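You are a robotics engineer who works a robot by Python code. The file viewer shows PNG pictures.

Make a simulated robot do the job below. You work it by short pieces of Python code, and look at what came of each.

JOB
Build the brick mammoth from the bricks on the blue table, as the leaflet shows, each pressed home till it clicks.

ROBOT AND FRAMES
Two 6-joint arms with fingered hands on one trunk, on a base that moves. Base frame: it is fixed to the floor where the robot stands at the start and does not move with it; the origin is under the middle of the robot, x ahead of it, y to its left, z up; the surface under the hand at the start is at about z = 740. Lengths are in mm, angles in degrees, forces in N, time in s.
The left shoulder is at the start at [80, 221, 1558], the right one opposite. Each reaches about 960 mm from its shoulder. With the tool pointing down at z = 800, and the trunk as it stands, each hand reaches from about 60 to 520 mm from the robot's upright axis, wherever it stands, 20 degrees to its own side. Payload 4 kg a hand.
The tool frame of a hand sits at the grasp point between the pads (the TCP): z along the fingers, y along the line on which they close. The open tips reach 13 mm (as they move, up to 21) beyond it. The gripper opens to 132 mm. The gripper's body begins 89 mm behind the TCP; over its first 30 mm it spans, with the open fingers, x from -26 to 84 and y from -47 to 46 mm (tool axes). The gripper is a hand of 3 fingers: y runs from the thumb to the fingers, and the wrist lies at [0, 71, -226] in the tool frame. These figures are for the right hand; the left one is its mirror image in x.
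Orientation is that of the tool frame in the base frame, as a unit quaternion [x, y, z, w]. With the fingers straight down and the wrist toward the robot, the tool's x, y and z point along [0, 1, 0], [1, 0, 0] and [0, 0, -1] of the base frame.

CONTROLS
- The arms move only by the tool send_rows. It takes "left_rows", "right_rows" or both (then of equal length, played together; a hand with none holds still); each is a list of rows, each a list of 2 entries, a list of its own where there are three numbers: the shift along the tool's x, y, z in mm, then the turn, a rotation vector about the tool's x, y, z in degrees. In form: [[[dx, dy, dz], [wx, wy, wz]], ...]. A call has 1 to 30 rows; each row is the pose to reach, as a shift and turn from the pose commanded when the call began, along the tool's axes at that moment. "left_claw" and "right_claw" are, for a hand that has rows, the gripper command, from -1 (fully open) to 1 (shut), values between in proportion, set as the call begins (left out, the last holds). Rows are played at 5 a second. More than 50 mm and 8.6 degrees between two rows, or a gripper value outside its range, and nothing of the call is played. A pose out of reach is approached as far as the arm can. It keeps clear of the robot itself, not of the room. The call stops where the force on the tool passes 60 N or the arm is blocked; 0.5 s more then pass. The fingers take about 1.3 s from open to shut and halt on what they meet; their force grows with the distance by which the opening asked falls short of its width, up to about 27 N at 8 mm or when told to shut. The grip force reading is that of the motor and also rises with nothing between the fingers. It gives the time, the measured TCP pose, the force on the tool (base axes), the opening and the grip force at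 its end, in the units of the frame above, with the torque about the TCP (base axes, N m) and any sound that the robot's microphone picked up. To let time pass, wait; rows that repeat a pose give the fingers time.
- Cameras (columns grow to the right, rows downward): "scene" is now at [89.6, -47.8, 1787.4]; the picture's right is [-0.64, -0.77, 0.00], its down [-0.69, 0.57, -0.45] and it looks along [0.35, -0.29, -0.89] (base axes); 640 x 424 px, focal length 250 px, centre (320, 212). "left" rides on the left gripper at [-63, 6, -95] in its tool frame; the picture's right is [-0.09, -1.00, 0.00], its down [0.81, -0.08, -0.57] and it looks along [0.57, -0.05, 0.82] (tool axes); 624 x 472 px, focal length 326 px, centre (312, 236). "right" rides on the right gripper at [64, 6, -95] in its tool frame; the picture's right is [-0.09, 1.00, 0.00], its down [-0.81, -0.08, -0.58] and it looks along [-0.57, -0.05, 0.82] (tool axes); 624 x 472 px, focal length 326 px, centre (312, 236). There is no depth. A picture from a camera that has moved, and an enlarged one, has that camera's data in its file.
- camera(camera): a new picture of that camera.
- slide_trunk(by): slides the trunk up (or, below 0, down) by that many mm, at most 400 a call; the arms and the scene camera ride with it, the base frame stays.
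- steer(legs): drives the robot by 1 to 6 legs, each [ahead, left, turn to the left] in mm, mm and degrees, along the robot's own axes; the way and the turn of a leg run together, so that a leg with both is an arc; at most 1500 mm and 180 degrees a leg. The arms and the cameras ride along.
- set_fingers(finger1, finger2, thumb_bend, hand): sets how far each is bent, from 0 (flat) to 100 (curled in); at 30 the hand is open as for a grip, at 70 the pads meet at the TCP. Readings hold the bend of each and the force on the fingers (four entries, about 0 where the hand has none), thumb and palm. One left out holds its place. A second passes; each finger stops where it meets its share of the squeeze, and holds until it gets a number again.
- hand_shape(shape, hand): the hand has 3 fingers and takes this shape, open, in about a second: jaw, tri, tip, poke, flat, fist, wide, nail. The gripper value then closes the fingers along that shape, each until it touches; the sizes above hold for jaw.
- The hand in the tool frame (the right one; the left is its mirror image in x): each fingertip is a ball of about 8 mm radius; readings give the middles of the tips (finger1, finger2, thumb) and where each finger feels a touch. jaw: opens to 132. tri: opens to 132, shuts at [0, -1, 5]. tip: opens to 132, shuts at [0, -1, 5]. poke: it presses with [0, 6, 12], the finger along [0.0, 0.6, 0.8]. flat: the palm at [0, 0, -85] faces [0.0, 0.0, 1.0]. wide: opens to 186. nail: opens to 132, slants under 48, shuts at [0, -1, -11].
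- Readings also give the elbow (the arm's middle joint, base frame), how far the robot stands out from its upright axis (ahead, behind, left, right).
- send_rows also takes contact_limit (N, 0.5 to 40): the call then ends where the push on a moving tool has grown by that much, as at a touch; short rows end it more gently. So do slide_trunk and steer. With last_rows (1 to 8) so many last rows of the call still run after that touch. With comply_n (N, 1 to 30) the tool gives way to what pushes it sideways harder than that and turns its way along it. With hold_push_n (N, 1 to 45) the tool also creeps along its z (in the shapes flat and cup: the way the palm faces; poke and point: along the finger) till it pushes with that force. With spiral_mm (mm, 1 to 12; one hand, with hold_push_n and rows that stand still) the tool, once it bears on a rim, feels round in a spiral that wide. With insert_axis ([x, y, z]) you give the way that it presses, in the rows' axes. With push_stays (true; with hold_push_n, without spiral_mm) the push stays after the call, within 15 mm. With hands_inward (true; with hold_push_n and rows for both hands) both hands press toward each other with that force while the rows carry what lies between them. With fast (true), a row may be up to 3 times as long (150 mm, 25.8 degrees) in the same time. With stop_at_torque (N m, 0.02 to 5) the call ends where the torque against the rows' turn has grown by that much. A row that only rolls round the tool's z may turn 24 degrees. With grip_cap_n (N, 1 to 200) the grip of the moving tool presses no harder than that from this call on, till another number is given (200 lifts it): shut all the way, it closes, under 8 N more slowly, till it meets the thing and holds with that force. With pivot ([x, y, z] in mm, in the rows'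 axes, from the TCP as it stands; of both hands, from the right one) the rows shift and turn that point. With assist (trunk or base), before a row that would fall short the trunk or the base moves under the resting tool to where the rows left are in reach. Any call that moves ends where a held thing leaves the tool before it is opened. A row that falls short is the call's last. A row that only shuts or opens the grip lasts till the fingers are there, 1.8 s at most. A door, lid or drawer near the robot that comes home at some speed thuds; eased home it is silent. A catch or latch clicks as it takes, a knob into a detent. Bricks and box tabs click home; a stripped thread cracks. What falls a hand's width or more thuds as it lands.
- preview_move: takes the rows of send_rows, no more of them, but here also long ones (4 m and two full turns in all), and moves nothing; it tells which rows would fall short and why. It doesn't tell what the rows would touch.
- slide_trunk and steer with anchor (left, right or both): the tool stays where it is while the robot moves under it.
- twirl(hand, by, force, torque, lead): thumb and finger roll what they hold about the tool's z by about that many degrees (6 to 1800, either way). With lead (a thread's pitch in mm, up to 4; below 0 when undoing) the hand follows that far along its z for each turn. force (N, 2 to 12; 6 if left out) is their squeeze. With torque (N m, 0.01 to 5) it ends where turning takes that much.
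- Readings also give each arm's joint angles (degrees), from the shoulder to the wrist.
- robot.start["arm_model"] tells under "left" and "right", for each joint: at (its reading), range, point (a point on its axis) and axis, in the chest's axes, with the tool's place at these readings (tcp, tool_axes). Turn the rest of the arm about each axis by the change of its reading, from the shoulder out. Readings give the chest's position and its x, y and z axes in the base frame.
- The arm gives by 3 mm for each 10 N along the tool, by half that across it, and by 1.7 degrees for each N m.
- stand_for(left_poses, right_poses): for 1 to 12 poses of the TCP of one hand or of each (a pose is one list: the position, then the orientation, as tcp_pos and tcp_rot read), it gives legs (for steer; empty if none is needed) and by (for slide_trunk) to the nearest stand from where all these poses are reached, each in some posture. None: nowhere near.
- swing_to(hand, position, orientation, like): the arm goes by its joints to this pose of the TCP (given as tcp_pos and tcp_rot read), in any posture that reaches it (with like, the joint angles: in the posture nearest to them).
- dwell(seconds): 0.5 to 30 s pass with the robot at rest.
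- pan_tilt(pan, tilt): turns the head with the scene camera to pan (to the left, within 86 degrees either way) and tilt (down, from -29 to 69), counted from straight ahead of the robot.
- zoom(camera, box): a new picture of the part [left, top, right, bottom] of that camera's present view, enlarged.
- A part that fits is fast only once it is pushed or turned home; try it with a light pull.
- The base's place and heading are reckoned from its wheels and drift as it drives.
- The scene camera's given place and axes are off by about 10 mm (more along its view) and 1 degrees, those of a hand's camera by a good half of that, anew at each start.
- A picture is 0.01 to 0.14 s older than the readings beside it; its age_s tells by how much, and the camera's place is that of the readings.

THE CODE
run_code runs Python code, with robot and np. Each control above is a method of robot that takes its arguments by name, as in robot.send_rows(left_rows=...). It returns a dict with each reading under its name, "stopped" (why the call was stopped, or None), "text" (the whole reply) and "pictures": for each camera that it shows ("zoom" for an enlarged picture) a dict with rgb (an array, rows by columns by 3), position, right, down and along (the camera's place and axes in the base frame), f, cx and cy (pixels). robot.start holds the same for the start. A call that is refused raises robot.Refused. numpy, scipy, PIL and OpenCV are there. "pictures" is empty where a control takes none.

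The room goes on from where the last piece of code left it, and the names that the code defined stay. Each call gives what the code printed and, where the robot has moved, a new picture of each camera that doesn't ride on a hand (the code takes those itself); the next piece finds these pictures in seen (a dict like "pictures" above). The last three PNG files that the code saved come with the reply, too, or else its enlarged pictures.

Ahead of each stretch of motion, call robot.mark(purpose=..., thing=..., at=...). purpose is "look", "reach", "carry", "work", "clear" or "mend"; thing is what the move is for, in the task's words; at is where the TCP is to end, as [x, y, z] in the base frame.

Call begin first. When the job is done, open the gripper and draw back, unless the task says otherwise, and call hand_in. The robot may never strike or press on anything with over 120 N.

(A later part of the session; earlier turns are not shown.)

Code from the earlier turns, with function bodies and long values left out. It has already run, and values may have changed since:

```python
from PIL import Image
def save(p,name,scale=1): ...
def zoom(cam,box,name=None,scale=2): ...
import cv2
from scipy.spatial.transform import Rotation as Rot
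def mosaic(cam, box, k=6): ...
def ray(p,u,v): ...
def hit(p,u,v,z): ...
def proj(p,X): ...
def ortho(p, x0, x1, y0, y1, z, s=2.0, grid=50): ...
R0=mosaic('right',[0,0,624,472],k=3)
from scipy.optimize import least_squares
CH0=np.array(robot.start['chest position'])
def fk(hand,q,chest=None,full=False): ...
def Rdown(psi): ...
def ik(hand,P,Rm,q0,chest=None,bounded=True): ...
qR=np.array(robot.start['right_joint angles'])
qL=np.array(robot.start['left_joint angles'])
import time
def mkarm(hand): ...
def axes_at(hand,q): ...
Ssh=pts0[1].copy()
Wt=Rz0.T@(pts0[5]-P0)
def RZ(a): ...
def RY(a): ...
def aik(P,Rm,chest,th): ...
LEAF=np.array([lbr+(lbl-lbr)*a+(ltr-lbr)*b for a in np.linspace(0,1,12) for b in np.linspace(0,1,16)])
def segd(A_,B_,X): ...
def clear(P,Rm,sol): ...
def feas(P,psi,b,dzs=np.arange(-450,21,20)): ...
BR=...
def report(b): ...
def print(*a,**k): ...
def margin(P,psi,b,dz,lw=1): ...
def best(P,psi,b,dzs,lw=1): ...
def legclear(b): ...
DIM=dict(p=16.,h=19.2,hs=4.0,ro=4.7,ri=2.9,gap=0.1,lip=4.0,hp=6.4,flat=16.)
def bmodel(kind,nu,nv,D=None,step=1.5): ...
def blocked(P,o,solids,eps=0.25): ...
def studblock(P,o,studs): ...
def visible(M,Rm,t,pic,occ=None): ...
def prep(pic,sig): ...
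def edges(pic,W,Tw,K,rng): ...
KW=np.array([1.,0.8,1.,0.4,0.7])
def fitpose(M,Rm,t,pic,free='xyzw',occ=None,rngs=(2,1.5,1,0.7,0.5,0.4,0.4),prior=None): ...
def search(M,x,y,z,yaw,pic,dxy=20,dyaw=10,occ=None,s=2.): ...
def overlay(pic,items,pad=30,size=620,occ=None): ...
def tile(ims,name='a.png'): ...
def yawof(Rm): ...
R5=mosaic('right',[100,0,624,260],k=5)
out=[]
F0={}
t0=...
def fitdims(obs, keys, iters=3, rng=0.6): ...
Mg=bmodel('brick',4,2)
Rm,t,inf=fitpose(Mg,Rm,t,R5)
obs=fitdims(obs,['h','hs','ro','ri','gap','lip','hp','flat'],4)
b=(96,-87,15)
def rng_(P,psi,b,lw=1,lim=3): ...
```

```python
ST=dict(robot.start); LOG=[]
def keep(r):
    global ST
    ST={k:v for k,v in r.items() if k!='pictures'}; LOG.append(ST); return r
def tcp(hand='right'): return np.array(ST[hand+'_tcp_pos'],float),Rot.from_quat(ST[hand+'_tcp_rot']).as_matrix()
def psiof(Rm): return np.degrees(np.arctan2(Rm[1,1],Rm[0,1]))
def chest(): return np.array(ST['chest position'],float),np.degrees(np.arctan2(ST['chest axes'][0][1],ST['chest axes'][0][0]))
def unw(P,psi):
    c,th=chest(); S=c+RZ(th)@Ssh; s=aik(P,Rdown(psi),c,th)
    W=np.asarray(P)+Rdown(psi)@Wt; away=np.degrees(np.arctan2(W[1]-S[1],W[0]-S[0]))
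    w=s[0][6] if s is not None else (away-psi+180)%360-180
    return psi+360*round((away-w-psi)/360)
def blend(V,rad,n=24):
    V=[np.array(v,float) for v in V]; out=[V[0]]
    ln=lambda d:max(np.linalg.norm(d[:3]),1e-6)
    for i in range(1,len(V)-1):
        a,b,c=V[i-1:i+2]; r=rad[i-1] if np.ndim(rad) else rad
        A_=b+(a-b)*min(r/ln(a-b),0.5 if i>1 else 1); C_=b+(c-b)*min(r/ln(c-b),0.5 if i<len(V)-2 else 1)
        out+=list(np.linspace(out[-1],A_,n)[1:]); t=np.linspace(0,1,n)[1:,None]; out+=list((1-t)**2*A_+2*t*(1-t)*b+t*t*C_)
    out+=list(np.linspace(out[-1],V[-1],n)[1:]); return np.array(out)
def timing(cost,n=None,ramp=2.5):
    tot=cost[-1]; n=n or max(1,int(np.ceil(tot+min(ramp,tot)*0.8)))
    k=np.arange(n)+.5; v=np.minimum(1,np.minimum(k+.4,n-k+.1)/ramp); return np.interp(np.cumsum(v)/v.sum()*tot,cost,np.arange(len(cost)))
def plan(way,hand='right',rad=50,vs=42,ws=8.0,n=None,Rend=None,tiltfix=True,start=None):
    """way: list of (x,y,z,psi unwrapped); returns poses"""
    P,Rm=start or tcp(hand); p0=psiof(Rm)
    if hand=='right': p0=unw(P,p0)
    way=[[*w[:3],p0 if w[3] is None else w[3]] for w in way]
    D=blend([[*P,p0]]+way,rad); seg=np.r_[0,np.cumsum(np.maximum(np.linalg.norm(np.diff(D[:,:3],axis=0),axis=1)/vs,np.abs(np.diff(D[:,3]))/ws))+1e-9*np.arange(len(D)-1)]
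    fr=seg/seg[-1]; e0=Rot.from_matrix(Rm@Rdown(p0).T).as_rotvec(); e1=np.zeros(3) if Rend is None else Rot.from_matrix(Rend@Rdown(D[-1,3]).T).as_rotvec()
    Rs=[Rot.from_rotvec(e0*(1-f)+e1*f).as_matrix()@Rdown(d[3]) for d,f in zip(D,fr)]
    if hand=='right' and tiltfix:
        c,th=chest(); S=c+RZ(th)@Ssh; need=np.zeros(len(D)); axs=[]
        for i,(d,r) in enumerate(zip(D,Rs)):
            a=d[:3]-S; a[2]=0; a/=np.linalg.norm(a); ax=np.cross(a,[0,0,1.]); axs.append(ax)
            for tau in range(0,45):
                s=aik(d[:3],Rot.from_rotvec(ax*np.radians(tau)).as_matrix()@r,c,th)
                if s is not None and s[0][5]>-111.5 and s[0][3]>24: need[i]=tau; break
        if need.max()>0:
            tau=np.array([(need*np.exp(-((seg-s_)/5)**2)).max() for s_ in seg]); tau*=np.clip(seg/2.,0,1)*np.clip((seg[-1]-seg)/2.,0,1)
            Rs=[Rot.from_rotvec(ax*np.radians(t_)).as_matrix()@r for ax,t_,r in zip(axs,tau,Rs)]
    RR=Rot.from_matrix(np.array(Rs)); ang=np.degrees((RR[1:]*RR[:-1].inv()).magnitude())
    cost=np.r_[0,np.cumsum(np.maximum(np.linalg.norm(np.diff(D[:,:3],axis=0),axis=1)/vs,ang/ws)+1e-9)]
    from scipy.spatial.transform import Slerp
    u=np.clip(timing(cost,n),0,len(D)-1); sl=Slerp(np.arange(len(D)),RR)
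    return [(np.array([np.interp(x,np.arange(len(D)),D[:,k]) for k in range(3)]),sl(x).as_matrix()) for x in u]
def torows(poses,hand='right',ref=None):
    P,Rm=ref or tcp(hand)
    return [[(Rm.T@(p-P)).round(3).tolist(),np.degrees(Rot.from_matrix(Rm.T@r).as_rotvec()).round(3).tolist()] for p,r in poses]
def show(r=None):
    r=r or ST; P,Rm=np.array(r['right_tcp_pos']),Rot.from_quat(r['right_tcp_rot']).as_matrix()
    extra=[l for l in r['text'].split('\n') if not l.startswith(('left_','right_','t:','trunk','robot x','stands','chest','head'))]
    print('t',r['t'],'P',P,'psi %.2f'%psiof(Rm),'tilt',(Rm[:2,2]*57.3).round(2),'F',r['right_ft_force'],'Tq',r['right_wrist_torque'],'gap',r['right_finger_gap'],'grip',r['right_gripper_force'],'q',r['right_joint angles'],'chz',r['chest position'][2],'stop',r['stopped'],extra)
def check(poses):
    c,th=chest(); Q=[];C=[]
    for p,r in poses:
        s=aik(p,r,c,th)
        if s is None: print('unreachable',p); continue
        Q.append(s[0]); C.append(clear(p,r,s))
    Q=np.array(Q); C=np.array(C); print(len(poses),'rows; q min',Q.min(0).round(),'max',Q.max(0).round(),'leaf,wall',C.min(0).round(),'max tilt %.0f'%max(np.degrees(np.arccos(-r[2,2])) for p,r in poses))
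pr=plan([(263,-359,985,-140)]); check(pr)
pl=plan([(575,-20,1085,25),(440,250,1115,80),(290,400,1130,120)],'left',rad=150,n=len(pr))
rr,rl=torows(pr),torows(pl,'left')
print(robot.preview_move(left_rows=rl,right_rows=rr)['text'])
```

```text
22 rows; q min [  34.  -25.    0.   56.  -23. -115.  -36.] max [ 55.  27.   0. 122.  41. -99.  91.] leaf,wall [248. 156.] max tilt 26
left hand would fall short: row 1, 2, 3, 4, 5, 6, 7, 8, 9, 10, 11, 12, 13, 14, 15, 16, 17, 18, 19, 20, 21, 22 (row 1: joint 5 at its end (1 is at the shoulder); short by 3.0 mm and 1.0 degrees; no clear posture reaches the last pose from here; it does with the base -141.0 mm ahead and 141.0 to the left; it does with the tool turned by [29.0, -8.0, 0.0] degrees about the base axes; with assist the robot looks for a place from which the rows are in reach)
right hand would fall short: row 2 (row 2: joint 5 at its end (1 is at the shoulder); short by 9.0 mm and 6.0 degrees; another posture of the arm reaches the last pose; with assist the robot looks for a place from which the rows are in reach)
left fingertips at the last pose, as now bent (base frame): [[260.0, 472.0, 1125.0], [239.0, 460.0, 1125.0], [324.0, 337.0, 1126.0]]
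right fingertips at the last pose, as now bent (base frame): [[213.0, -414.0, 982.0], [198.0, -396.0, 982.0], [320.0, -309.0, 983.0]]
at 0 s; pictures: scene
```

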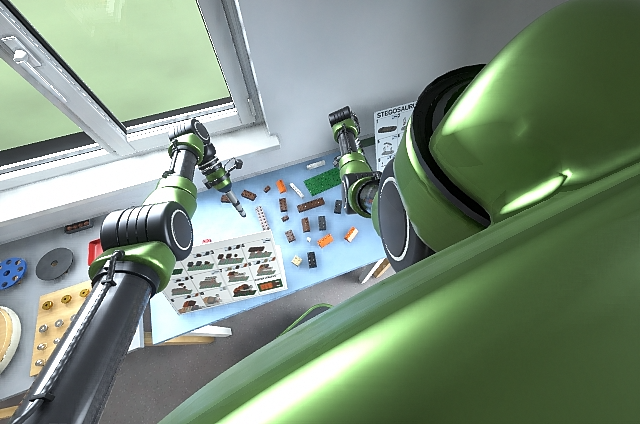

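```python
def jpath(hand,qs,n=None,vs=42,ws=8.0,ch=None):
    """smooth joint path through qs (first = present); poses corrected to start at the present pose"""
    from scipy.interpolate import CubicSpline
    qs=np.array(qs,float); s=np.linspace(0,1,200); k=len(qs)-1
    from scipy.special import comb
    Q=sum(comb(k,i)*(s**i*(1-s)**(k-i))[:,None]*qs[i] for i in range(k+1))
    F=[fk(hand,q,ch) for q in Q]; P,Rm=tcp(hand); dP=P-F[0][0]; dR=Rot.from_matrix(Rm@F[0][1].T).as_rotvec()
    Ps=np.array([f[0]+dP*(1-u) for f,u in zip(F,s)]); RR=Rot.from_matrix(np.array([Rot.from_rotvec(dR*(1-u)).as_matrix()@f[1] for f,u in zip(F,s)]))
    cost=np.r_[0,np.cumsum(np.maximum(np.linalg.norm(np.diff(Ps,axis=0),axis=1)/vs,np.degrees((RR[1:]*RR[:-1].inv()).magnitude())/ws)+1e-9)]
    u=np.round(timing(cost,n)).astype(int)
    return [(Ps[i],RR[i].as_matrix()) for i in u],Q[u]
qp,e=ik('left',np.array([330,440,1050.]),Rdown(145),[40,0,0,100,30,-80,110]); print(qp,e)
qe=aik([263,-359,985],Rdown(-140),CH0,0)[0]; print(qe)
qm=(qL+qp)/2; qm[1]+=16; qm[5]+=8
pl,Ql=jpath('left',[qL,qm,qp]); qm=(qR+qe)/2; qm[5]+=6
pr,Qr=jpath('right',[qR,qm,qe]); n=max(len(pl),len(pr)); print(len(pl),len(pr))
qm2=(qL+qp)/2; qm2[1]+=16; qm2[5]+=8
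pl,Ql=jpath('left',[qL,qm2,qp],n); pr,Qr=jpath('right',[qR,qm,qe],n)
for (p,r),q in list(zip(pl,Ql))[::2]:
    tips=np.array([p+r@np.array(v) for v in ([0,80,13],[0,-80,13])]); E=fk('left',q,None,True)[2][3]
    print(p.round(),'tilt %.0f'%np.degrees(np.arccos(-r[2,2])),'tips z',tips[:,2].round(),'leaf dist',round(min(np.linalg.norm(LEAF-t_,axis=1).min() for t_ in tips)),'elbow',E.round())
check(pr); print(np.array([p for p,r in pr])[::3].round())
rr,rl=torows(pr),torows(pl,'left')
print(robot.preview_move(left_rows=rl,right_rows=rr)['text'])
```

```text
[  53.59   -7.07    0.    119.21   41.93 -105.91  105.67] 1.0976920359040246e-06
[ 55.04 -24.51   0.   122.11  40.59 -98.95  91.09]
23 21
[ 606.  -89. 1053.] tilt 1 tips z [1041. 1039.] leaf dist 61 elbow [ 377.   67. 1385.]
[ 655.  -37. 1061.] tilt 6 tips z [1055. 1040.] leaf dist 89 elbow [ 384.  103. 1369.]
[ 696.   36. 1069.] tilt 10 tips z [1069. 1043.] leaf dist 107 elbow [ 384.  147. 1349.]
[ 718.  116. 1074.] tilt 13 tips z [1077. 1045.] leaf dist 109 elbow [ 375.  188. 1326.]
[ 719.  197. 1076.] tilt 15 tips z [1081. 1046.] leaf dist 94 elbow [ 357.  226. 1302.]
[ 698.  279. 1075.] tilt 16 tips z [1079. 1045.] leaf dist 68 elbow [ 327.  260. 1277.]
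[ 657.  351. 1070.] tilt 15 tips z [1073. 1043.] leaf dist 54 elbow [ 289.  284. 1251.]
[ 600.  407. 1064.] tilt 14 tips z [1063. 1039.] leaf dist 99 elbow [ 245.  296. 1228.]
[ 527.  447. 1056.] tilt 11 tips z [1052. 1035.] leaf dist 154 elbow [ 193.  294. 1207.]
[ 447.  462. 1050.] tilt 7 tips z [1042. 1032.] leaf dist 202 elbow [ 142.  275. 1191.]
[ 364.  452. 1048.] tilt 2 tips z [1037. 1034.] leaf dist 247 elbow [  93.  236. 1182.]
code17:22: RuntimeWarning: invalid value encountered in arccos
  print(p.round(),'tilt %.0f'%np.degrees(np.arccos(-r[2,2])),'tips z',tips[:,2].round(),'leaf dist',round(min(np.linalg.norm(LEAF-t_,axis=1).min() for t_ in tips)),'elbow',E.round())
[ 330.  440. 1050.] tilt nan tips z [1037. 1037.] leaf dist 265 elbow [  76.  214. 1182.]
23 rows; q min [  35.  -25.    0.   52.  -23. -114.  -36.] max [ 55.  29.   0. 122.  41. -99.  91.] leaf,wall [249. 150.] max tilt 24
[[ 465. -534.  936.]
 [ 452. -541.  918.]
 [ 428. -541.  909.]
 [ 395. -531.  910.]
 [ 357. -508.  916.]
 [ 320. -471.  929.]
 [ 286. -419.  951.]
 [ 265. -363.  981.]]
every row is in reach
left fingertips at the last pose, as now bent (base frame): [[273.0, 495.0, 1045.0], [259.0, 475.0, 1045.0], [388.0, 399.0, 1046.0]]
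right fingertips at the last pose, as now bent (base frame): [[213.0, -413.0, 980.0], [198.0, -395.0, 980.0], [320.0, -308.0, 982.0]]
at 0 s; pictures: scene
```

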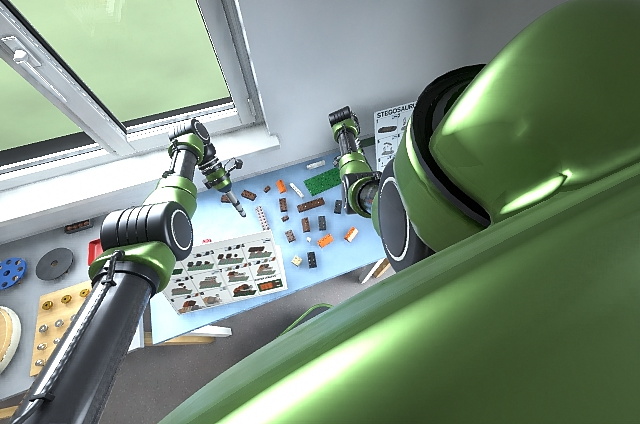

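```python
qm2=(qL+qp)/2; qm2[1]+=24; qm2[5]+=8
pl,Ql=jpath('left',[qL,qm2,qp]); n=len(pl); pr,Qr=jpath('right',[qR,qm,qe],n)
rr,rl=torows(pr),torows(pl,'left')
def claw(g): return float(np.clip(1-2*g/132,-1,1))
robot.mark(purpose='reach',thing='first dark grey 2x4 brick (left arm moves out of the way)',at=[263,-359,985])
r=keep(robot.send_rows(left_rows=rl,right_rows=rr,right_claw=claw(56))); show()
print(r['text']); print(list(r['pictures']))
l=robot.camera(camera='left')['pictures']['left']; rp=robot.camera(camera='right')['pictures']['right']
tile([l['rgb'],rp['rgb']])
print({k:v for k,v in l.items() if k!='rgb'})
```

```text
t 6.5 P [ 261.4 -356.7  986.6] psi -140.05 tilt [ 0.31 -0.15] F [-0.5, -0.9, -0.6] Tq [-0.03, -0.01, -0.02] gap 55.6 grip 0.1 q [55.3, -24.9, 0.0, 122.8, 40.6, -99.2, 90.9] chz 1558.3 stop None ["left joints allow a turn about the tool's z of: [10.0, -70.0]", "right joints allow a turn about the tool's z of: [0.0, -20.0]"]
t: 6.5
left_tcp_pos: [327.3, 440.7, 1048.9]
left_tcp_rot: [-0.46, 0.888, -0.001, -0.001]
left_ft_force: [0.4, 0.0, 0.0]
left_wrist_torque: [-0.03, -0.01, -0.04]
left_finger_gap: 131.9
left_gripper_force: 0.1
left_shape: jaw
left_bend: [30.0, 30.0, 30.0]
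left_finger forces: [0.0, 0.0, 0.1, 0.1, 0.1, 0.0]
left_fingertips: [[-11.3, 73.4, 4.7], [12.1, 74.5, 4.4], [-0.3, -74.3, 4.3]]
left_joint angles: [54.1, -7.1, 0.0, 119.3, 42.2, -106.4, 105.3]
left_elbow: [76.8, 212.2, 1179.6]
right_tcp_pos: [261.4, -356.7, 986.6]
right_tcp_rot: [0.906, -0.423, 0.003, 0.0]
right_ft_force: [-0.5, -0.9, -0.6]
right_wrist_torque: [-0.03, -0.01, -0.02]
right_finger_gap: 55.6
right_gripper_force: 0.1
right_shape: jaw
right_bend: [53.0, 53.0, 53.0]
right_finger forces: [0.0, 0.0, 0.1, 0.0, 0.1, 0.0]
right_fingertips: [[12.1, 34.9, 4.4], [-12.4, 34.9, 4.8], [-0.4, -36.8, 4.3]]
right_joint angles: [55.3, -24.9, 0.0, 122.8, 40.6, -99.2, 90.9]
right_elbow: [12.8, -120.4, 1202.4]
left joints allow a turn about the tool's z of: [10.0, -70.0]
right joints allow a turn about the tool's z of: [0.0, -20.0]
trunk travel left (down, up): [-810.0, 30.0]
robot x, y, heading: [-2.1, 0.7, 0.2]
stands out: [404.0, 290.0, 548.0, 467.0]
chest position: [0.4, 0.4, 1558.3]
chest axes: [[1.0, 0.0, -0.0008], [0.0, 1.0, -0.0003], [0.0008, 0.0003, 1.0]]
head pan, tilt: [-39.7, 63.1]
[]
{'position': array([ 359.6,  495.5, 1144.9]), 'right': array([ 0.87, -0.5 ,  0.  ]), 'down': array([-0.41, -0.71,  0.58]), 'along': array([-0.29, -0.5 , -0.82]), 'f': 326.3, 'cx': 312.0, 'cy': 236.0, 'age_s': 0.033}
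at 6 s; pictures: scene, a.png
```

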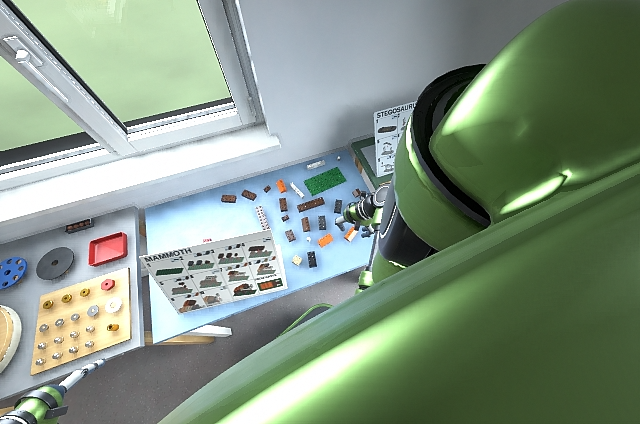

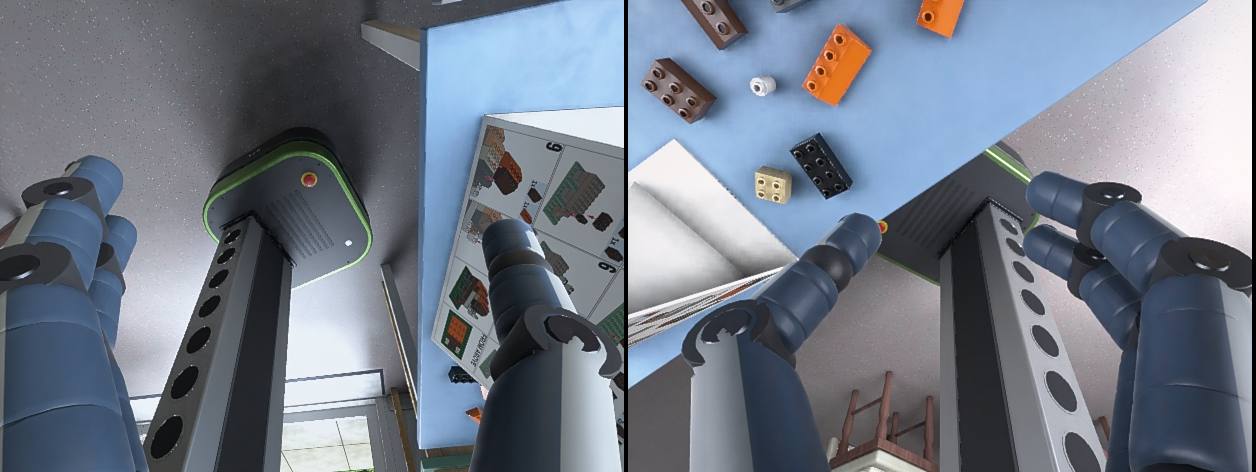

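```python
S1=mosaic('scene',[195,140,385,285],k=6)
R1=mosaic('right',[0,0,350,220],k=4)
print('column',[hit(l,*uv,250).round() for uv in ((255,210),(295,263))],[hit(rp,*uv,250).round() for uv in ((364,200),(313,255))])
print('base',[hit(l,*uv,250).round() for uv in ((310,145),(372,240),(355,278),(205,210))],'leg',hit(l,385,265,0).round())
KIND={'greyA':('brick',4,2),'greyB':('brick',4,2),'s22':('slope',2,2),'b24A':('brick',4,2),'b24B':('brick',4,2),'b24C':('brick',4,2),'b12A':('brick',2,1),'b12B':('brick',2,1),
'b28A':('brick',8,2),'b28B':('brick',8,2),'b23':('brick',3,2),'wA':('brick',6,1),'wB':('brick',6,1),'t22':('brick',2,2),'black':('brick',4,2),'t24':('brick',4,2),
'oA':('slope',2,4),'oB':('slope',2,4),'oC':('slope',2,4),'sb':('slope',2,4),'rA':('round',1,1),'rB':('round',1,1),'plate':('plate',12,6)}
MOD={k:bmodel(*v) for k,v in KIND.items()}
G=dict(BR); G.update(oA=(716,-334,75),oB=(364,-320,175),oC=(314,-428,193),sb=(476,-302,60),plate=(605,-528,-102.5))
FS={}
for nm,(x,y,h) in G.items():
    Rm,t=search(MOD[nm],x,y+10,740,h,S1,dxy=18,dyaw=9,s=1.5); Rm,t,inf=fitpose(MOD[nm],Rm,t,S1,free='xyw' if nm[0]!='r' else 'xy',rngs=(2.5,2,1.5,1.2,1.2))
    FS[nm]=(Rm,t,inf); print(nm,t,round(yawof(Rm),1),inf['inl'],inf['rms'])
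tile([overlay(S1,[(MOD[k],*v[:2]) for k,v in FS.items()],size=1500)])
```

```text
column [array([-62., 125., 250.]), array([ -67., -125.,  250.])] [array([ -81., -121.,  250.]), array([-75., 129., 250.])]
base [array([195., 221., 250.]), array([ 212., -169.,  250.]), array([  87., -297.,  250.]), array([-200.,  205.,  250.])] leg [ 165. -514.    0.]
greyA [ 441.14 -353.18  740.  ] -35.1 0.48 0.117
greyB [ 457.49 -465.15  740.  ] -48.7 0.5 0.116
s22 [ 456.11 -583.88  740.  ] 76.4 0.57 0.106
b24A [ 630.17 -271.8   740.  ] -29.4 0.5 0.108
b24B [ 778.34 -175.57  740.  ] 25.4 0.47 0.111
b24C [822.23 -89.82 740.  ] 46.2 0.4 0.113
b12A [ 751.4  -262.67  740.  ] 99.2 0.52 0.102
b12B [ 566.84 -237.34  740.  ] 81.2 0.5 0.106
b28A [ 547.39 -372.04  740.  ] 71.5 0.42 0.107
b28B [ 632.   -155.71  740.  ] -16.3 0.38 0.111
b23 [ 483.38 -203.83  740.  ] -14.9 0.44 0.102
wA [ 650.4  -368.22  740.  ] 0.5 0.37 0.128
wB [ 711.67 -537.92  740.  ] 72.7 0.42 0.113
t22 [ 374.94 -158.12  740.  ] 17.8 0.28 0.098
black [ 337.79 -210.5   740.  ] -30.0 0.51 0.122
t24 [ 379.55 -551.69  740.  ] 7.1 0.08 0.116
oA [ 720.33 -324.87  740.  ] 74.0 0.48 0.113
oB [ 366.25 -309.85  740.  ] 173.9 0.55 0.117
oC [ 315.67 -417.42  740.  ] -166.8 0.36 0.114
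sb [ 482.32 -290.12  740.  ] 61.1 0.41 0.123
rA [ 418.2  -255.81  740.  ] -3.0 0.43 0.085
rB [ 662.86 -649.65  740.  ] 3.0 0.14 0.108
plate [ 609.91 -513.25  740.  ] -102.4 0.29 0.115
at 6 s; pictures: a.png
```

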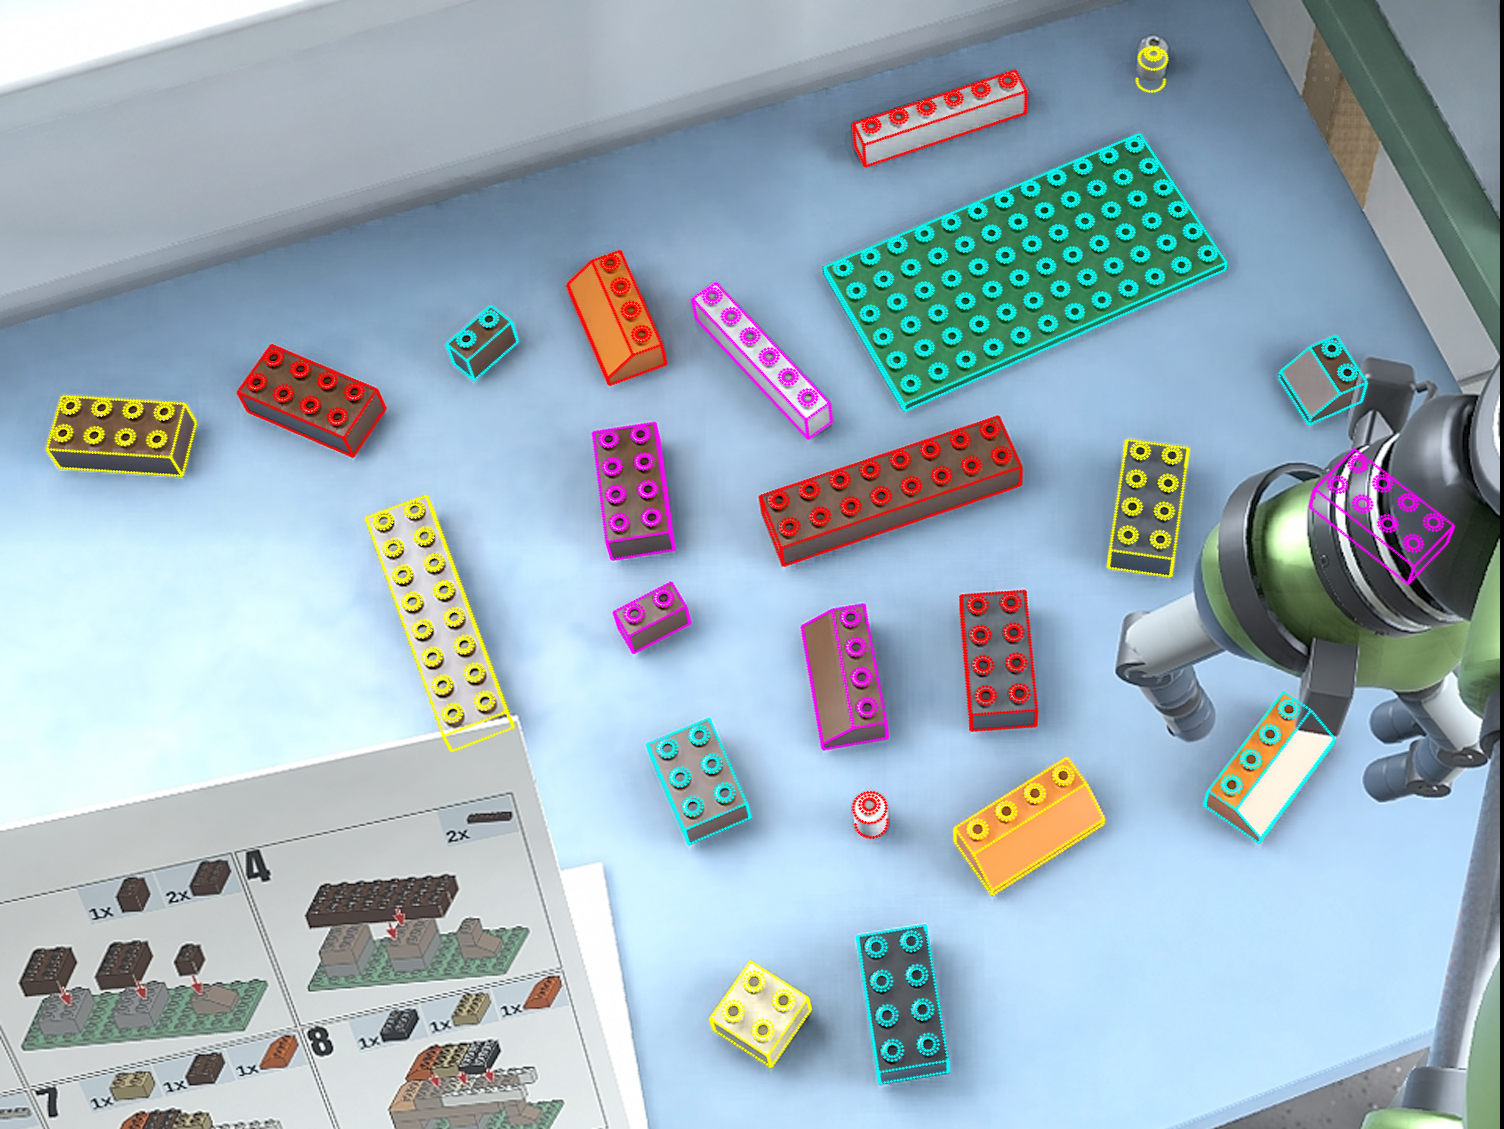

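```python
def campose(p): 
    Rc=np.stack([p['right'],p['down'],p['along']],1); U,_,Vt=np.linalg.svd(Rc); return np.array(p['position'],float),U@Vt
def corrected(p,c):
    o,Rc=campose(p.get('nom',p)); R2=Rc@Rot.from_rotvec(np.radians(c[3:6])).as_matrix(); q=dict(p); q['nom']=p.get('nom',{k:p[k] for k in ('position','right','down','along')})
    q.update(position=o+Rc@c[:3],right=R2[:,0],down=R2[:,1],along=R2[:,2]); return q
def mkob(cam,pic,nm,inf,view):
    k=inf['w']>0.05; idx=np.where(k)[0]; idx=idx[np.linspace(0,len(idx)-1,min(len(idx),250)).astype(int)]
    pp={k_:pic[k_] for k_ in ('position','right','down','along','f','cx','cy')}
    if 'nom' in pic: pp['nom']=pic['nom']
    return dict(cam=cam,pic=pp,nm=nm,view=view,**{k_:inf[k_][idx] for k_ in ('P','E','nr','sc','w')})
OBS=[]; POSE={}
FS['rB']=(*search(MOD['rB'],672,-655,740,0,S1,dxy=10,dyaw=0,s=1.5),None)
for nm,(Rm,t,_) in FS.items():
    if nm=='t24': continue
    Rm,t2,inf=fitpose(MOD[nm],Rm,t,S1,free='xyzw' if nm[0]!='r' else 'xy',rngs=(2,1.5,1.2,1.2)); OBS.append(mkob('scene',S1,nm,inf,'S1')); POSE[nm]=np.array([t[0],t[1],yawof(Rm)])
for nm,o in zip(('t24','s22','plate','greyB'),obs):
    Rm,t,inf=fitpose(MOD[nm],o[3],o[4],R5,free='xyzabw',rngs=(.6,.5)); OBS.append(mkob('right',R5,nm,inf,'R5'))
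    if nm=='t24': POSE[nm]=np.array([t[0],t[1],yawof(Rm)])
its=[]
for nm in ('oB','b23','black','t22','rA'):
    x,y,h=POSE[nm]; Rm,t=search(MOD[nm],x-3,y-10,736,h,R1,dxy=14,dyaw=3); Rm,t,inf=fitpose(MOD[nm],Rm,t,R1,free='xyzw' if nm[0]!='r' else 'xyz')
    print(nm,t,round(yawof(Rm),1),inf['inl'],inf['rms']); OBS.append(mkob('right',R1,nm,inf,'R1')); its.append((MOD[nm],Rm,t))
tile([overlay(R1,its,size=900)])
CAL=dict(scene=np.zeros(6),right=np.zeros(6)); ZT=740.; SCL=1.
def bundle(OBS,POSE,fixscale=None,vs=(0.5,0.1)):
    global ZT,SCL
    names=sorted({o['nm'] for o in OBS}); views=sorted({o['view'] for o in OBS if o['cam']=='right'})
    x0=np.r_[CAL['scene'],CAL['right'],ZT-740,(SCL-1)*100,np.concatenate([POSE[n] for n in names]),np.zeros(6*len(views))]; nv=14+3*len(names)
    def f(x):
        r=[]
        for o in OBS:
            c=x[:6] if o['cam']=='scene' else x[6:12]+x[nv+6*views.index(o['view']):][:6]
            p=x[14+3*names.index(o['nm']):][:3]; W=(1+x[13]/100)*o['P']@RZ(p[2]).T+[p[0],p[1],740+x[12]]
            r.append(((proj(corrected(o['pic'],c),W)-o['E'])*o['nr']).sum(1)/o['sc']*np.sqrt(o['w'])/(0.8 if o['cam']=='scene' else 0.4))
        r+=[x[:3]/10,x[3:6]/1,x[6:9]/4,x[9:12]/.5,[x[12]/6],[(x[13]-(fixscale or 0))/(1e-3 if fixscale is not None else 1.)],x[nv:]/np.tile([vs[0]]*3+[vs[1]]*3,len(views)),(x[14:nv]-x0[14:nv])*1e-3]
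        return np.concatenate(r)
    s=least_squares(f,x0); x=s.x; sd=np.sqrt(np.diag(np.linalg.inv(s.jac.T@s.jac)))
    CAL['scene']=x[:6];CAL['right']=x[6:12];ZT=740+x[12];SCL=1+x[13]/100
    for i,n in enumerate(names): POSE[n]=x[14+3*i:][:3]
    print('scene',x[:6],'\nright',x[6:12],sd[6:12],'\nZT',ZT,sd[12],'pitch',16*SCL,sd[13]*.16,'cost',s.cost,'\nviews',x[nv:].reshape(-1,6))
bundle(OBS,POSE)
print({k:v.round(1).tolist() for k,v in POSE.items()})
for p_,s_ in ((R5,LOG and robot.start),(R1,ST)):
    o,Rc=campose(p_); Rt=Rot.from_quat(s_['right_tcp_rot']).as_matrix(); print(Rt.T@(o-s_['right_tcp_pos']),(Rt.T@Rc).T.round(4).tolist())
```

```text
oB [ 350.67 -317.29  735.97] 174.0 0.67 0.09
b23 [ 466.35 -212.37  735.84] -14.9 0.8 0.097
black [ 322.72 -218.19  735.32] -30.2 0.75 0.098
t22 [ 359.24 -168.33  738.02] 17.8 0.69 0.088
rA [ 402.4  -263.44  735.13] -0.0 0.63 0.079
scene [10.06  6.01  9.42  0.27  0.18  0.26] 
right [-4.22 -2.23 -5.94  0.43 -0.02  0.21] [0.8  1.96 2.63 0.1  0.25 0.34] 
ZT 735.8868219805087 3.731755529589585 pitch 16.112753331036835 0.10447437198808535 cost 104.85055056588162 
views [[-0.03  0.01 -0.09  0.01 -0.06  0.04]
 [-0.04 -0.04  0.    0.    0.06 -0.03]]
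{'greyA': [433.7, -364.3, -35.5], 'greyB': [449.5, -476.1, -49.0], 's22': [447.6, -594.4, 76.2], 'b24A': [622.4, -284.4, -29.7], 'b24B': [770.5, -189.4, 24.9], 'b24C': [814.5, -104.3, 45.8], 'b12A': [743.4, -276.0, 99.0], 'b12B': [559.4, -249.7, 81.1], 'b28A': [539.5, -383.7, 71.2], 'b28B': [624.6, -168.8, -16.6], 'b23': [476.3, -215.7, -15.0], 'wA': [642.3, -380.6, 0.1], 'wB': [702.9, -550.4, 72.5], 't22': [368.7, -169.7, 17.7], 'black': [331.3, -221.6, -30.3], 'oA': [712.3, -337.8, 73.5], 'oB': [359.2, -320.9, 173.8], 'oC': [308.4, -427.7, -166.9], 'sb': [475.0, -301.8, 60.6], 'rA': [411.3, -267.2, -1.3], 'rB': [659.0, -666.7, -0.2], 'plate': [601.5, -525.1, -102.7], 't24': [367.2, -557.7, 16.8]}
[ 62.43   5.65 -96.12] [[-0.0944, 0.9955, 0.0003], [-0.8147, -0.0771, -0.5747], [-0.5721, -0.0545, 0.8184]]
[ 63.81   5.95 -94.17] [[-0.0911, 0.9958, 0.0007], [-0.814, -0.074, -0.5761], [-0.5736, -0.0531, 0.8174]]
at 6 s; pictures: a.png
```

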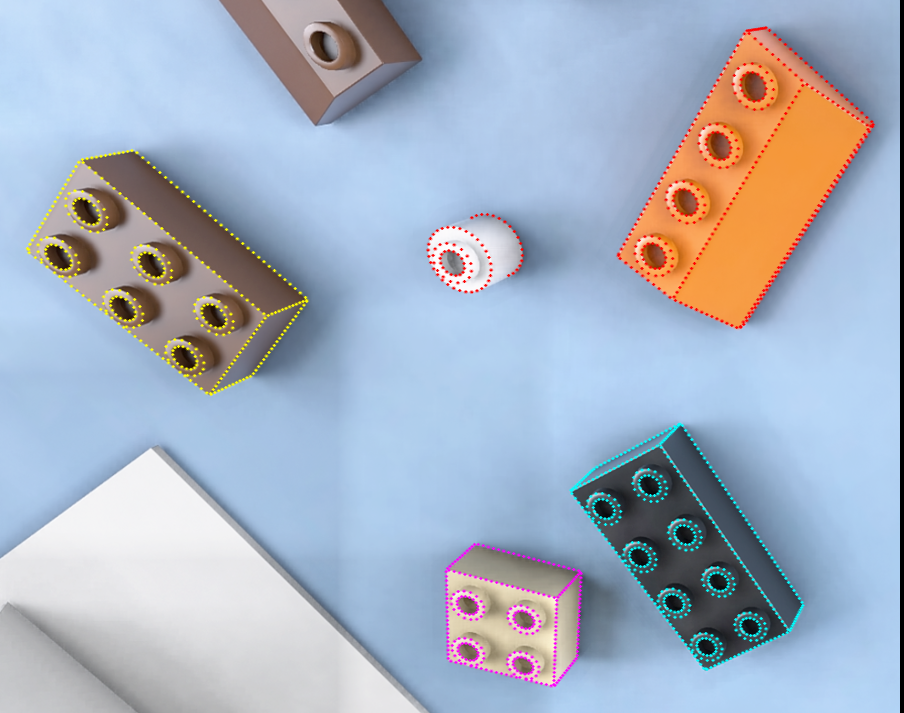

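```python
def oracle(P,psi,b,dz):
    c,th=chest(); Pr=RZ(th-b[2])@(np.array(P,float)-[b[0],b[1],0])+[c[0],c[1],-dz+(c[2]-1558)]
    q=Rot.from_matrix(Rdown(psi-b[2]+th)).as_quat()
    r=robot.stand_for(right_poses=[list(map(float,Pr))+list(map(float,q))]); return r
t0=time.time(); r=oracle((367,-558,757),-164,(96,-87,15),-60); print({k:v for k,v in r.items() if k!='pictures'},time.time()-t0)
```

```text
{'stopped': None, 'text': 'legs: []\nby: -100.0', 'legs': [], 'by': -100.0} 0.2771279811859131
at 6 s; pictures: scene
```

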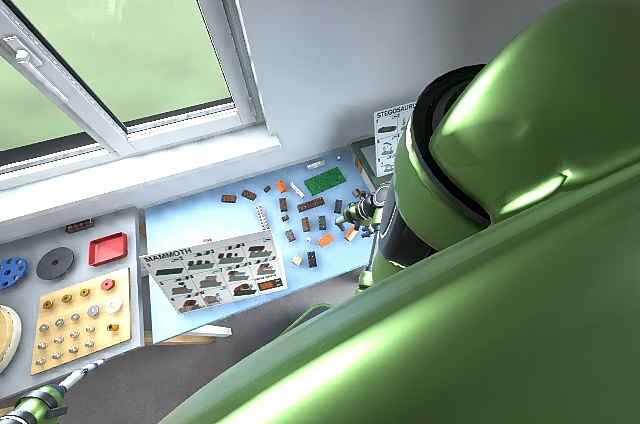

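```python
tests=[('greyA',-125.5,-110),('greyB',-139,-110),('s22',-14,-80),('b24C',136,-160),('b24C',-134,-160),('b23',-105,-60),('t22',-162,-60),('oB',-96,-40),('oC',-77,-30),('sb',-29,-30),('t24',-163,-60),('t24',16.8,-60),('black',150,-60),('black',-30,-60),('oA',163.5,-60),('rA',-120,-60)]
for b in [(96,-87,15),(110,-40,5),(120,-20,0),(60,-80,15),(140,-30,0)]:
    out=[]
    for nm,psi,dz in tests:
        r=oracle((*POSE[nm][:2],757),psi,b,dz); out.append(f"{nm}/{psi:.0f}:"+('ok' if (r['legs']==[] and abs(r['by'] or 0)<1) else f"{r['by']}{r['legs']}"))
    print(b,' '.join(out))
```

```text
(96, -87, 15) greyA/-126:ok greyB/-139:ok s22/-14:0.0[[75.0, -150.0, 0.0]] b24C/136:-200.0[[75.0, 0.0, 0.0]] b24C/-134:-100.0[[75.0, 0.0, 0.0]] b23/-105:ok t22/-162:ok oB/-96:ok oC/-77:0.0[[0.0, -75.0, 0.0]] sb/-29:0.0[[150.0, 0.0, 0.0]] t24/-163:-100.0[] t24/17:-100.0[] black/150:ok black/-30:ok oA/164:-200.0[] rA/-120:0.0[[0.0, -75.0, 0.0]]
(110, -40, 5) greyA/-126:ok greyB/-139:ok s22/-14:-100.0[[150.0, 0.0, 0.0]] b24C/136:-200.0[[75.0, 0.0, 0.0]] b24C/-134:-300.0[] b23/-105:ok t22/-162:ok oB/-96:ok oC/-77:0.0[[75.0, -75.0, 0.0]] sb/-29:0.0[[150.0, -75.0, 0.0]] t24/-163:-100.0[] t24/17:-100.0[] black/150:ok black/-30:ok oA/164:-200.0[] rA/-120:ok
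(120, -20, 0) greyA/-126:ok greyB/-139:ok s22/-14:-100.0[[150.0, 0.0, 0.0]] b24C/136:-200.0[[75.0, 0.0, 0.0]] b24C/-134:-200.0[[75.0, 0.0, 0.0]] b23/-105:ok t22/-162:ok oB/-96:ok oC/-77:0.0[[75.0, -75.0, 0.0]] sb/-29:0.0[[150.0, -75.0, 0.0]] t24/-163:-100.0[] t24/17:-100.0[] black/150:ok black/-30:ok oA/164:-200.0[] rA/-120:ok
(60, -80, 15) greyA/-126:ok greyB/-139:ok s22/-14:0.0[[75.0, -150.0, 0.0]] b24C/136:-200.0[[75.0, 0.0, 0.0]] b24C/-134:-200.0[[75.0, 0.0, 0.0]] b23/-105:ok t22/-162:ok oB/-96:ok oC/-77:0.0[[0.0, -75.0, 0.0]] sb/-29:0.0[[150.0, -75.0, 0.0]] t24/-163:-100.0[] t24/17:-100.0[] black/150:ok black/-30:ok oA/164:-200.0[] rA/-120:ok
(140, -30, 0) greyA/-126:ok greyB/-139:ok s22/-14:-100.0[[150.0, 0.0, 0.0]] b24C/136:-100.0[[75.0, 75.0, 0.0]] b24C/-134:-100.0[[75.0, 0.0, 0.0]] b23/-105:ok t22/-162:ok oB/-96:ok oC/-77:0.0[[75.0, -75.0, 0.0]] sb/-29:0.0[[150.0, 0.0, 0.0]] t24/-163:-100.0[] t24/17:-100.0[] black/150:ok black/-30:ok oA/164:-200.0[] rA/-120:0.0[[-75.0, 0.0, 0.0]]
at 6 s; pictures: scene
```

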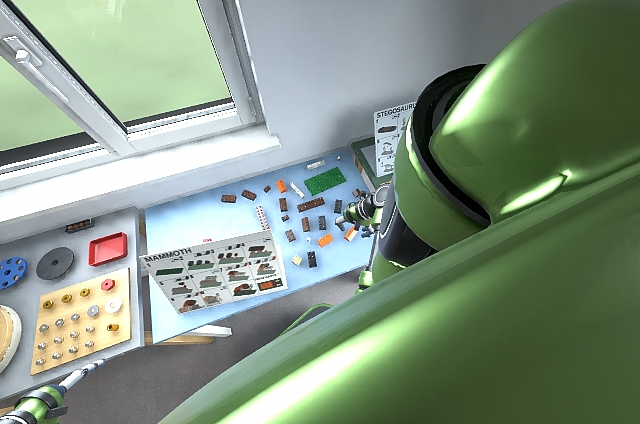

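```python
def oracle2(P,psi,b,dz):
    c,th=chest(); Pr=RZ(th-b[2])@(np.array(P,float)-[b[0],b[1],0])+[c[0],c[1],-dz+(c[2]-1558)]; Rm=Rdown(psi-b[2]+th)
    s=aik(Pr,Rm,c,th)
    if s is None: return 'noIK'
    ps,Q=jpath('right',[ST['right_joint angles'],s[0]],n=8); ps[-1]=(Pr,Rm)
    tx=robot.preview_move(right_rows=torows(ps))['text'].split('\n')[0]
    return str(s[0].round())+' E'+str((RZ(-th)@(s[1]-c)).round())+' '+tx[:150]
b=(96,-87,15)
for nm,psi,dz in tests: print(nm,psi,dz,oracle2((*POSE[nm][:2],755),psi,b,dz))
```

```text
greyA -125.5 -110 [ 56. -22.   0. 100.  40. -84.  79.] E[  15. -130. -361.] every row is in reach
greyB -139 -110 [ 70. -11.   0.  92.  40. -86.  79.] E[  64. -187. -375.] every row is in reach
s22 -14 -80 [  64.   14.    0.   57.  -22. -105.  -34.] E[ 132. -335. -353.] every row is in reach
b24C 136 -160 [ -7.  43.   0.  23. -45. -57. -91.] E[ 357. -181. -246.] right hand would fall short: row 5, 6, 7, 8 (row 5: joint 6 at its end (1 is at the shoulder); short by 40.0 mm and 117.0 degrees; another posture of 
b24C -134 -160 [  2.  32.   0.  43.  30. -44. 131.] E[ 307. -227. -296.] every row is in reach
b23 -105 -60 [ 16. -18.   0.  88.  43. -66.  87.] E[   1. -196. -368.] every row is in reach
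t22 -162 -60 [ -34.  -34.    0.   97.  -37.  -33. -124.] E[ -71. -315. -333.] right hand would fall short: row 1, 2, 3, 4, 5, 6, 7, 8 (row 1: the arm would meet the robot's body; short by 5.0 mm and 3.0 degrees; another posture 
oB -96 -40 [ 57. -25.   0.  89.  32. -90.  47.] E[   8. -116. -356.] every row is in reach
oC -77 -30 [  80.  -15.    0.   80.    8. -105.   11.] E[  66. -163. -372.] every row is in reach
sb -29 -30 [  25.   -3.    0.   69.   12. -105.   18.] E[  92. -226. -376.] every row is in reach
t24 -163 -60 [ 91.  -7.   0.  79.  41. -78.  76.] E[  75. -214. -376.] every row is in reach
t24 16.8 -60 [ 66.  -3.   0.  75. -37. -90. -62.] E[  83. -236. -376.] every row is in reach
black 150 -60 [-49. -35.   0.  98. -43. -72. -69.] E[ -47. -357. -328.] right hand would fall short: row 2, 3, 4, 5, 6, 7, 8 (row 2: the arm would meet the robot's body; short by 39.0 mm and 35.0 degrees; another posture o
black -30 -60 [   8.  -27.    0.   94.   24. -100.   35.] E[ -57. -200. -352.] right hand would fall short: row 5, 6, 7, 8 (row 5: the arm would meet the robot's body; short by 33.0 mm and 12.0 degrees; another posture of the arm
oA 163.5 -60 [  20.   12.    0.   56.  -15.  -30. -159.] E[ 185. -259. -358.] right hand would fall short: row 5, 6, 7, 8 (row 5: joint 6 at its end (1 is at the shoulder); short by 18.0 mm and 82.0 degrees; another posture of t
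rA -120 -60 [ 33. -28.   0.  95.  44. -65.  83.] E[ -43. -141. -349.] right hand would fall short: row 2, 3, 4, 5, 6, 7, 8 (row 2: the arm would meet the robot's body; short by 19.0 mm and 1.0 degrees; no clear posture r
at 6 s; pictures: scene
```

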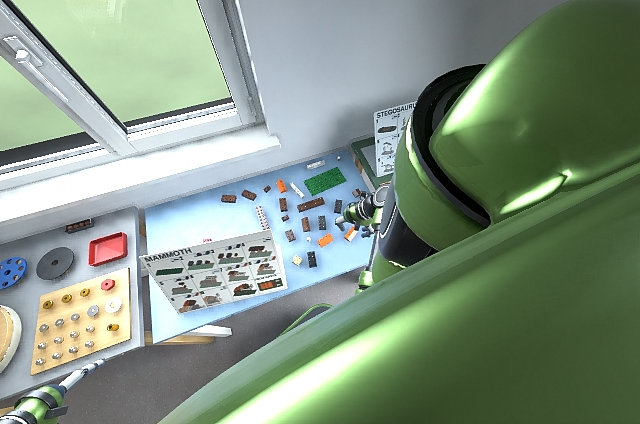

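```python
CT=dict(t=np.array([63.7,5.9,-94.8]),R=None); _U,_,_V=np.linalg.svd(np.array([[-0.0928,0.9957,0.0005],[-0.8144,-0.0756,-0.5754],[-0.5729,-0.0538,0.8179]]).T); CT['R']=_U@_V
def toolpose(p):
    o,Rc=campose(p.get('nom',p)); Rt=Rc@CT['R'].T; return o-Rt@CT['t'],Rt
def sil(p,C,r,n=72):
    o=np.array(p['position']); d=C-o; D=np.linalg.norm(d); d/=D; a=np.cross(d,p['down']); a/=np.linalg.norm(a); b=np.cross(d,a)
    t=np.arange(n)*2*np.pi/n; k=np.sqrt(1-(r/D)**2); return C-d*r*r/D+r*k*(np.cos(t)[:,None]*a+np.sin(t)[:,None]*b)
RF=mosaic('right',[130,140,520,310],k=3)
ims=[]
for p_,tips in ((R0,[[12,74,4.6],[-12,74,4.6],[0,-74.6,4.2]]),(RF,[[12,35,4.6],[-12,35,4.6],[0,-36.6,4.2]])):
    q=corrected(p_,CAL['right']); P,Rt=toolpose(q); im=q['rgb'].copy()
    U=[]
    for tp in tips:
        u=proj(q,sil(q,P+Rt@np.array(tp),8)); U.append(u.mean(0))
        for x in u: cv2.circle(im,tuple(int(v) for v in x),1,(255,0,0),-1)
    c=((U[0]+U[1])/2).astype(int); ims.append(im[max(0,c[1]-230):c[1]+230,max(0,c[0]-180):c[0]+220]); c=U[2].astype(int); ims.append(im[max(0,c[1]-150):c[1]+230,max(0,c[0]-170):c[0]+170])
tile(ims)
```

```text
at 6 s; pictures: a.png
```

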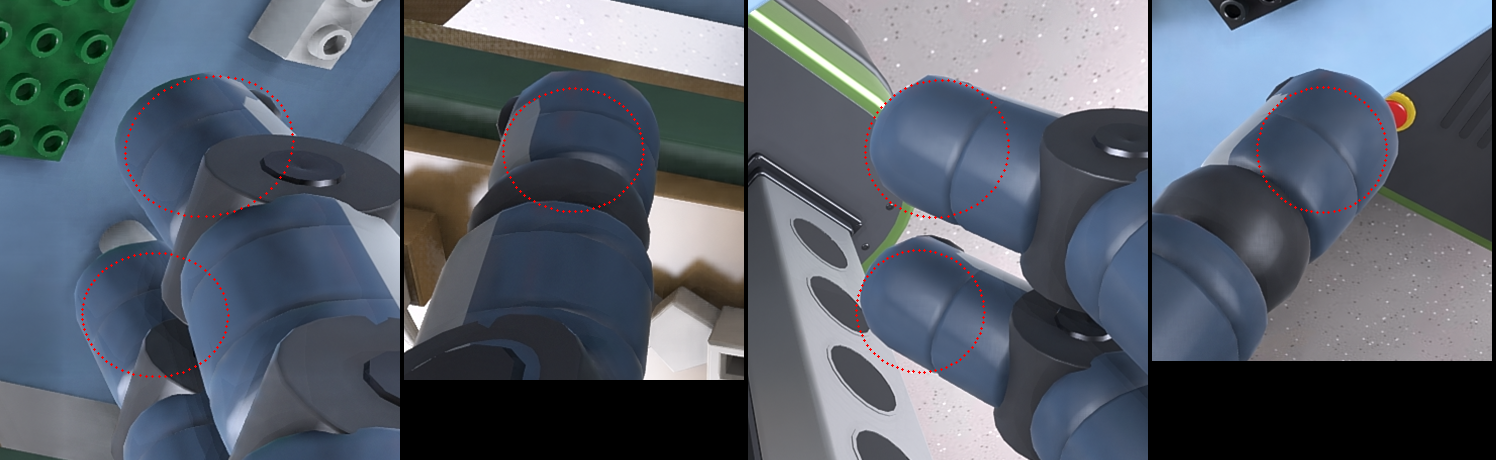

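```python
SILL0=mosaic('scene',[240,100,300,165],k=6)
robot.mark(purpose='reach',thing='first dark grey 2x4 brick',at=[458,-359,927])
r=keep(robot.steer(legs=[[102,-97,15]])); show(); print(r['robot x, y, heading'],r['chest position'])
r=keep(robot.slide_trunk(by=-60)); show(); print(r['robot x, y, heading'],r['chest position'],r['left_tcp_pos'])
R2=mosaic('right',[0,0,624,200],k=3); save(R2,'a.png',0.7)
```

```text
t 8.7 P [ 454.6 -365.4  986.7] psi -125.64 tilt [ 0.29 -0.21] F [-1.4, -0.2, 1.4] Tq [-0.02, -0.01, 0.0] gap 55.6 grip 0.0 q [55.3, -24.9, 0.0, 122.9, 40.6, -99.2, 91.0] chz 1558.0 stop None []
[113.2, -83.8, 14.7] [112.9, -83.6, 1558.0]
t 10.1 P [ 456.2 -366.3  926.8] psi -125.53 tilt [ 0.29 -0.21] F [0.4, -0.2, 0.5] Tq [-0.02, 0.01, -0.01] gap 55.6 grip 0.1 q [55.3, -25.0, 0.0, 122.8, 40.6, -99.1, 90.9] chz 1498.6 stop None []
[113.3, -83.8, 14.7] [114.8, -83.0, 1498.6] [320.7, 423.9, 991.2]
at 10 s; pictures: scene, a.png
```

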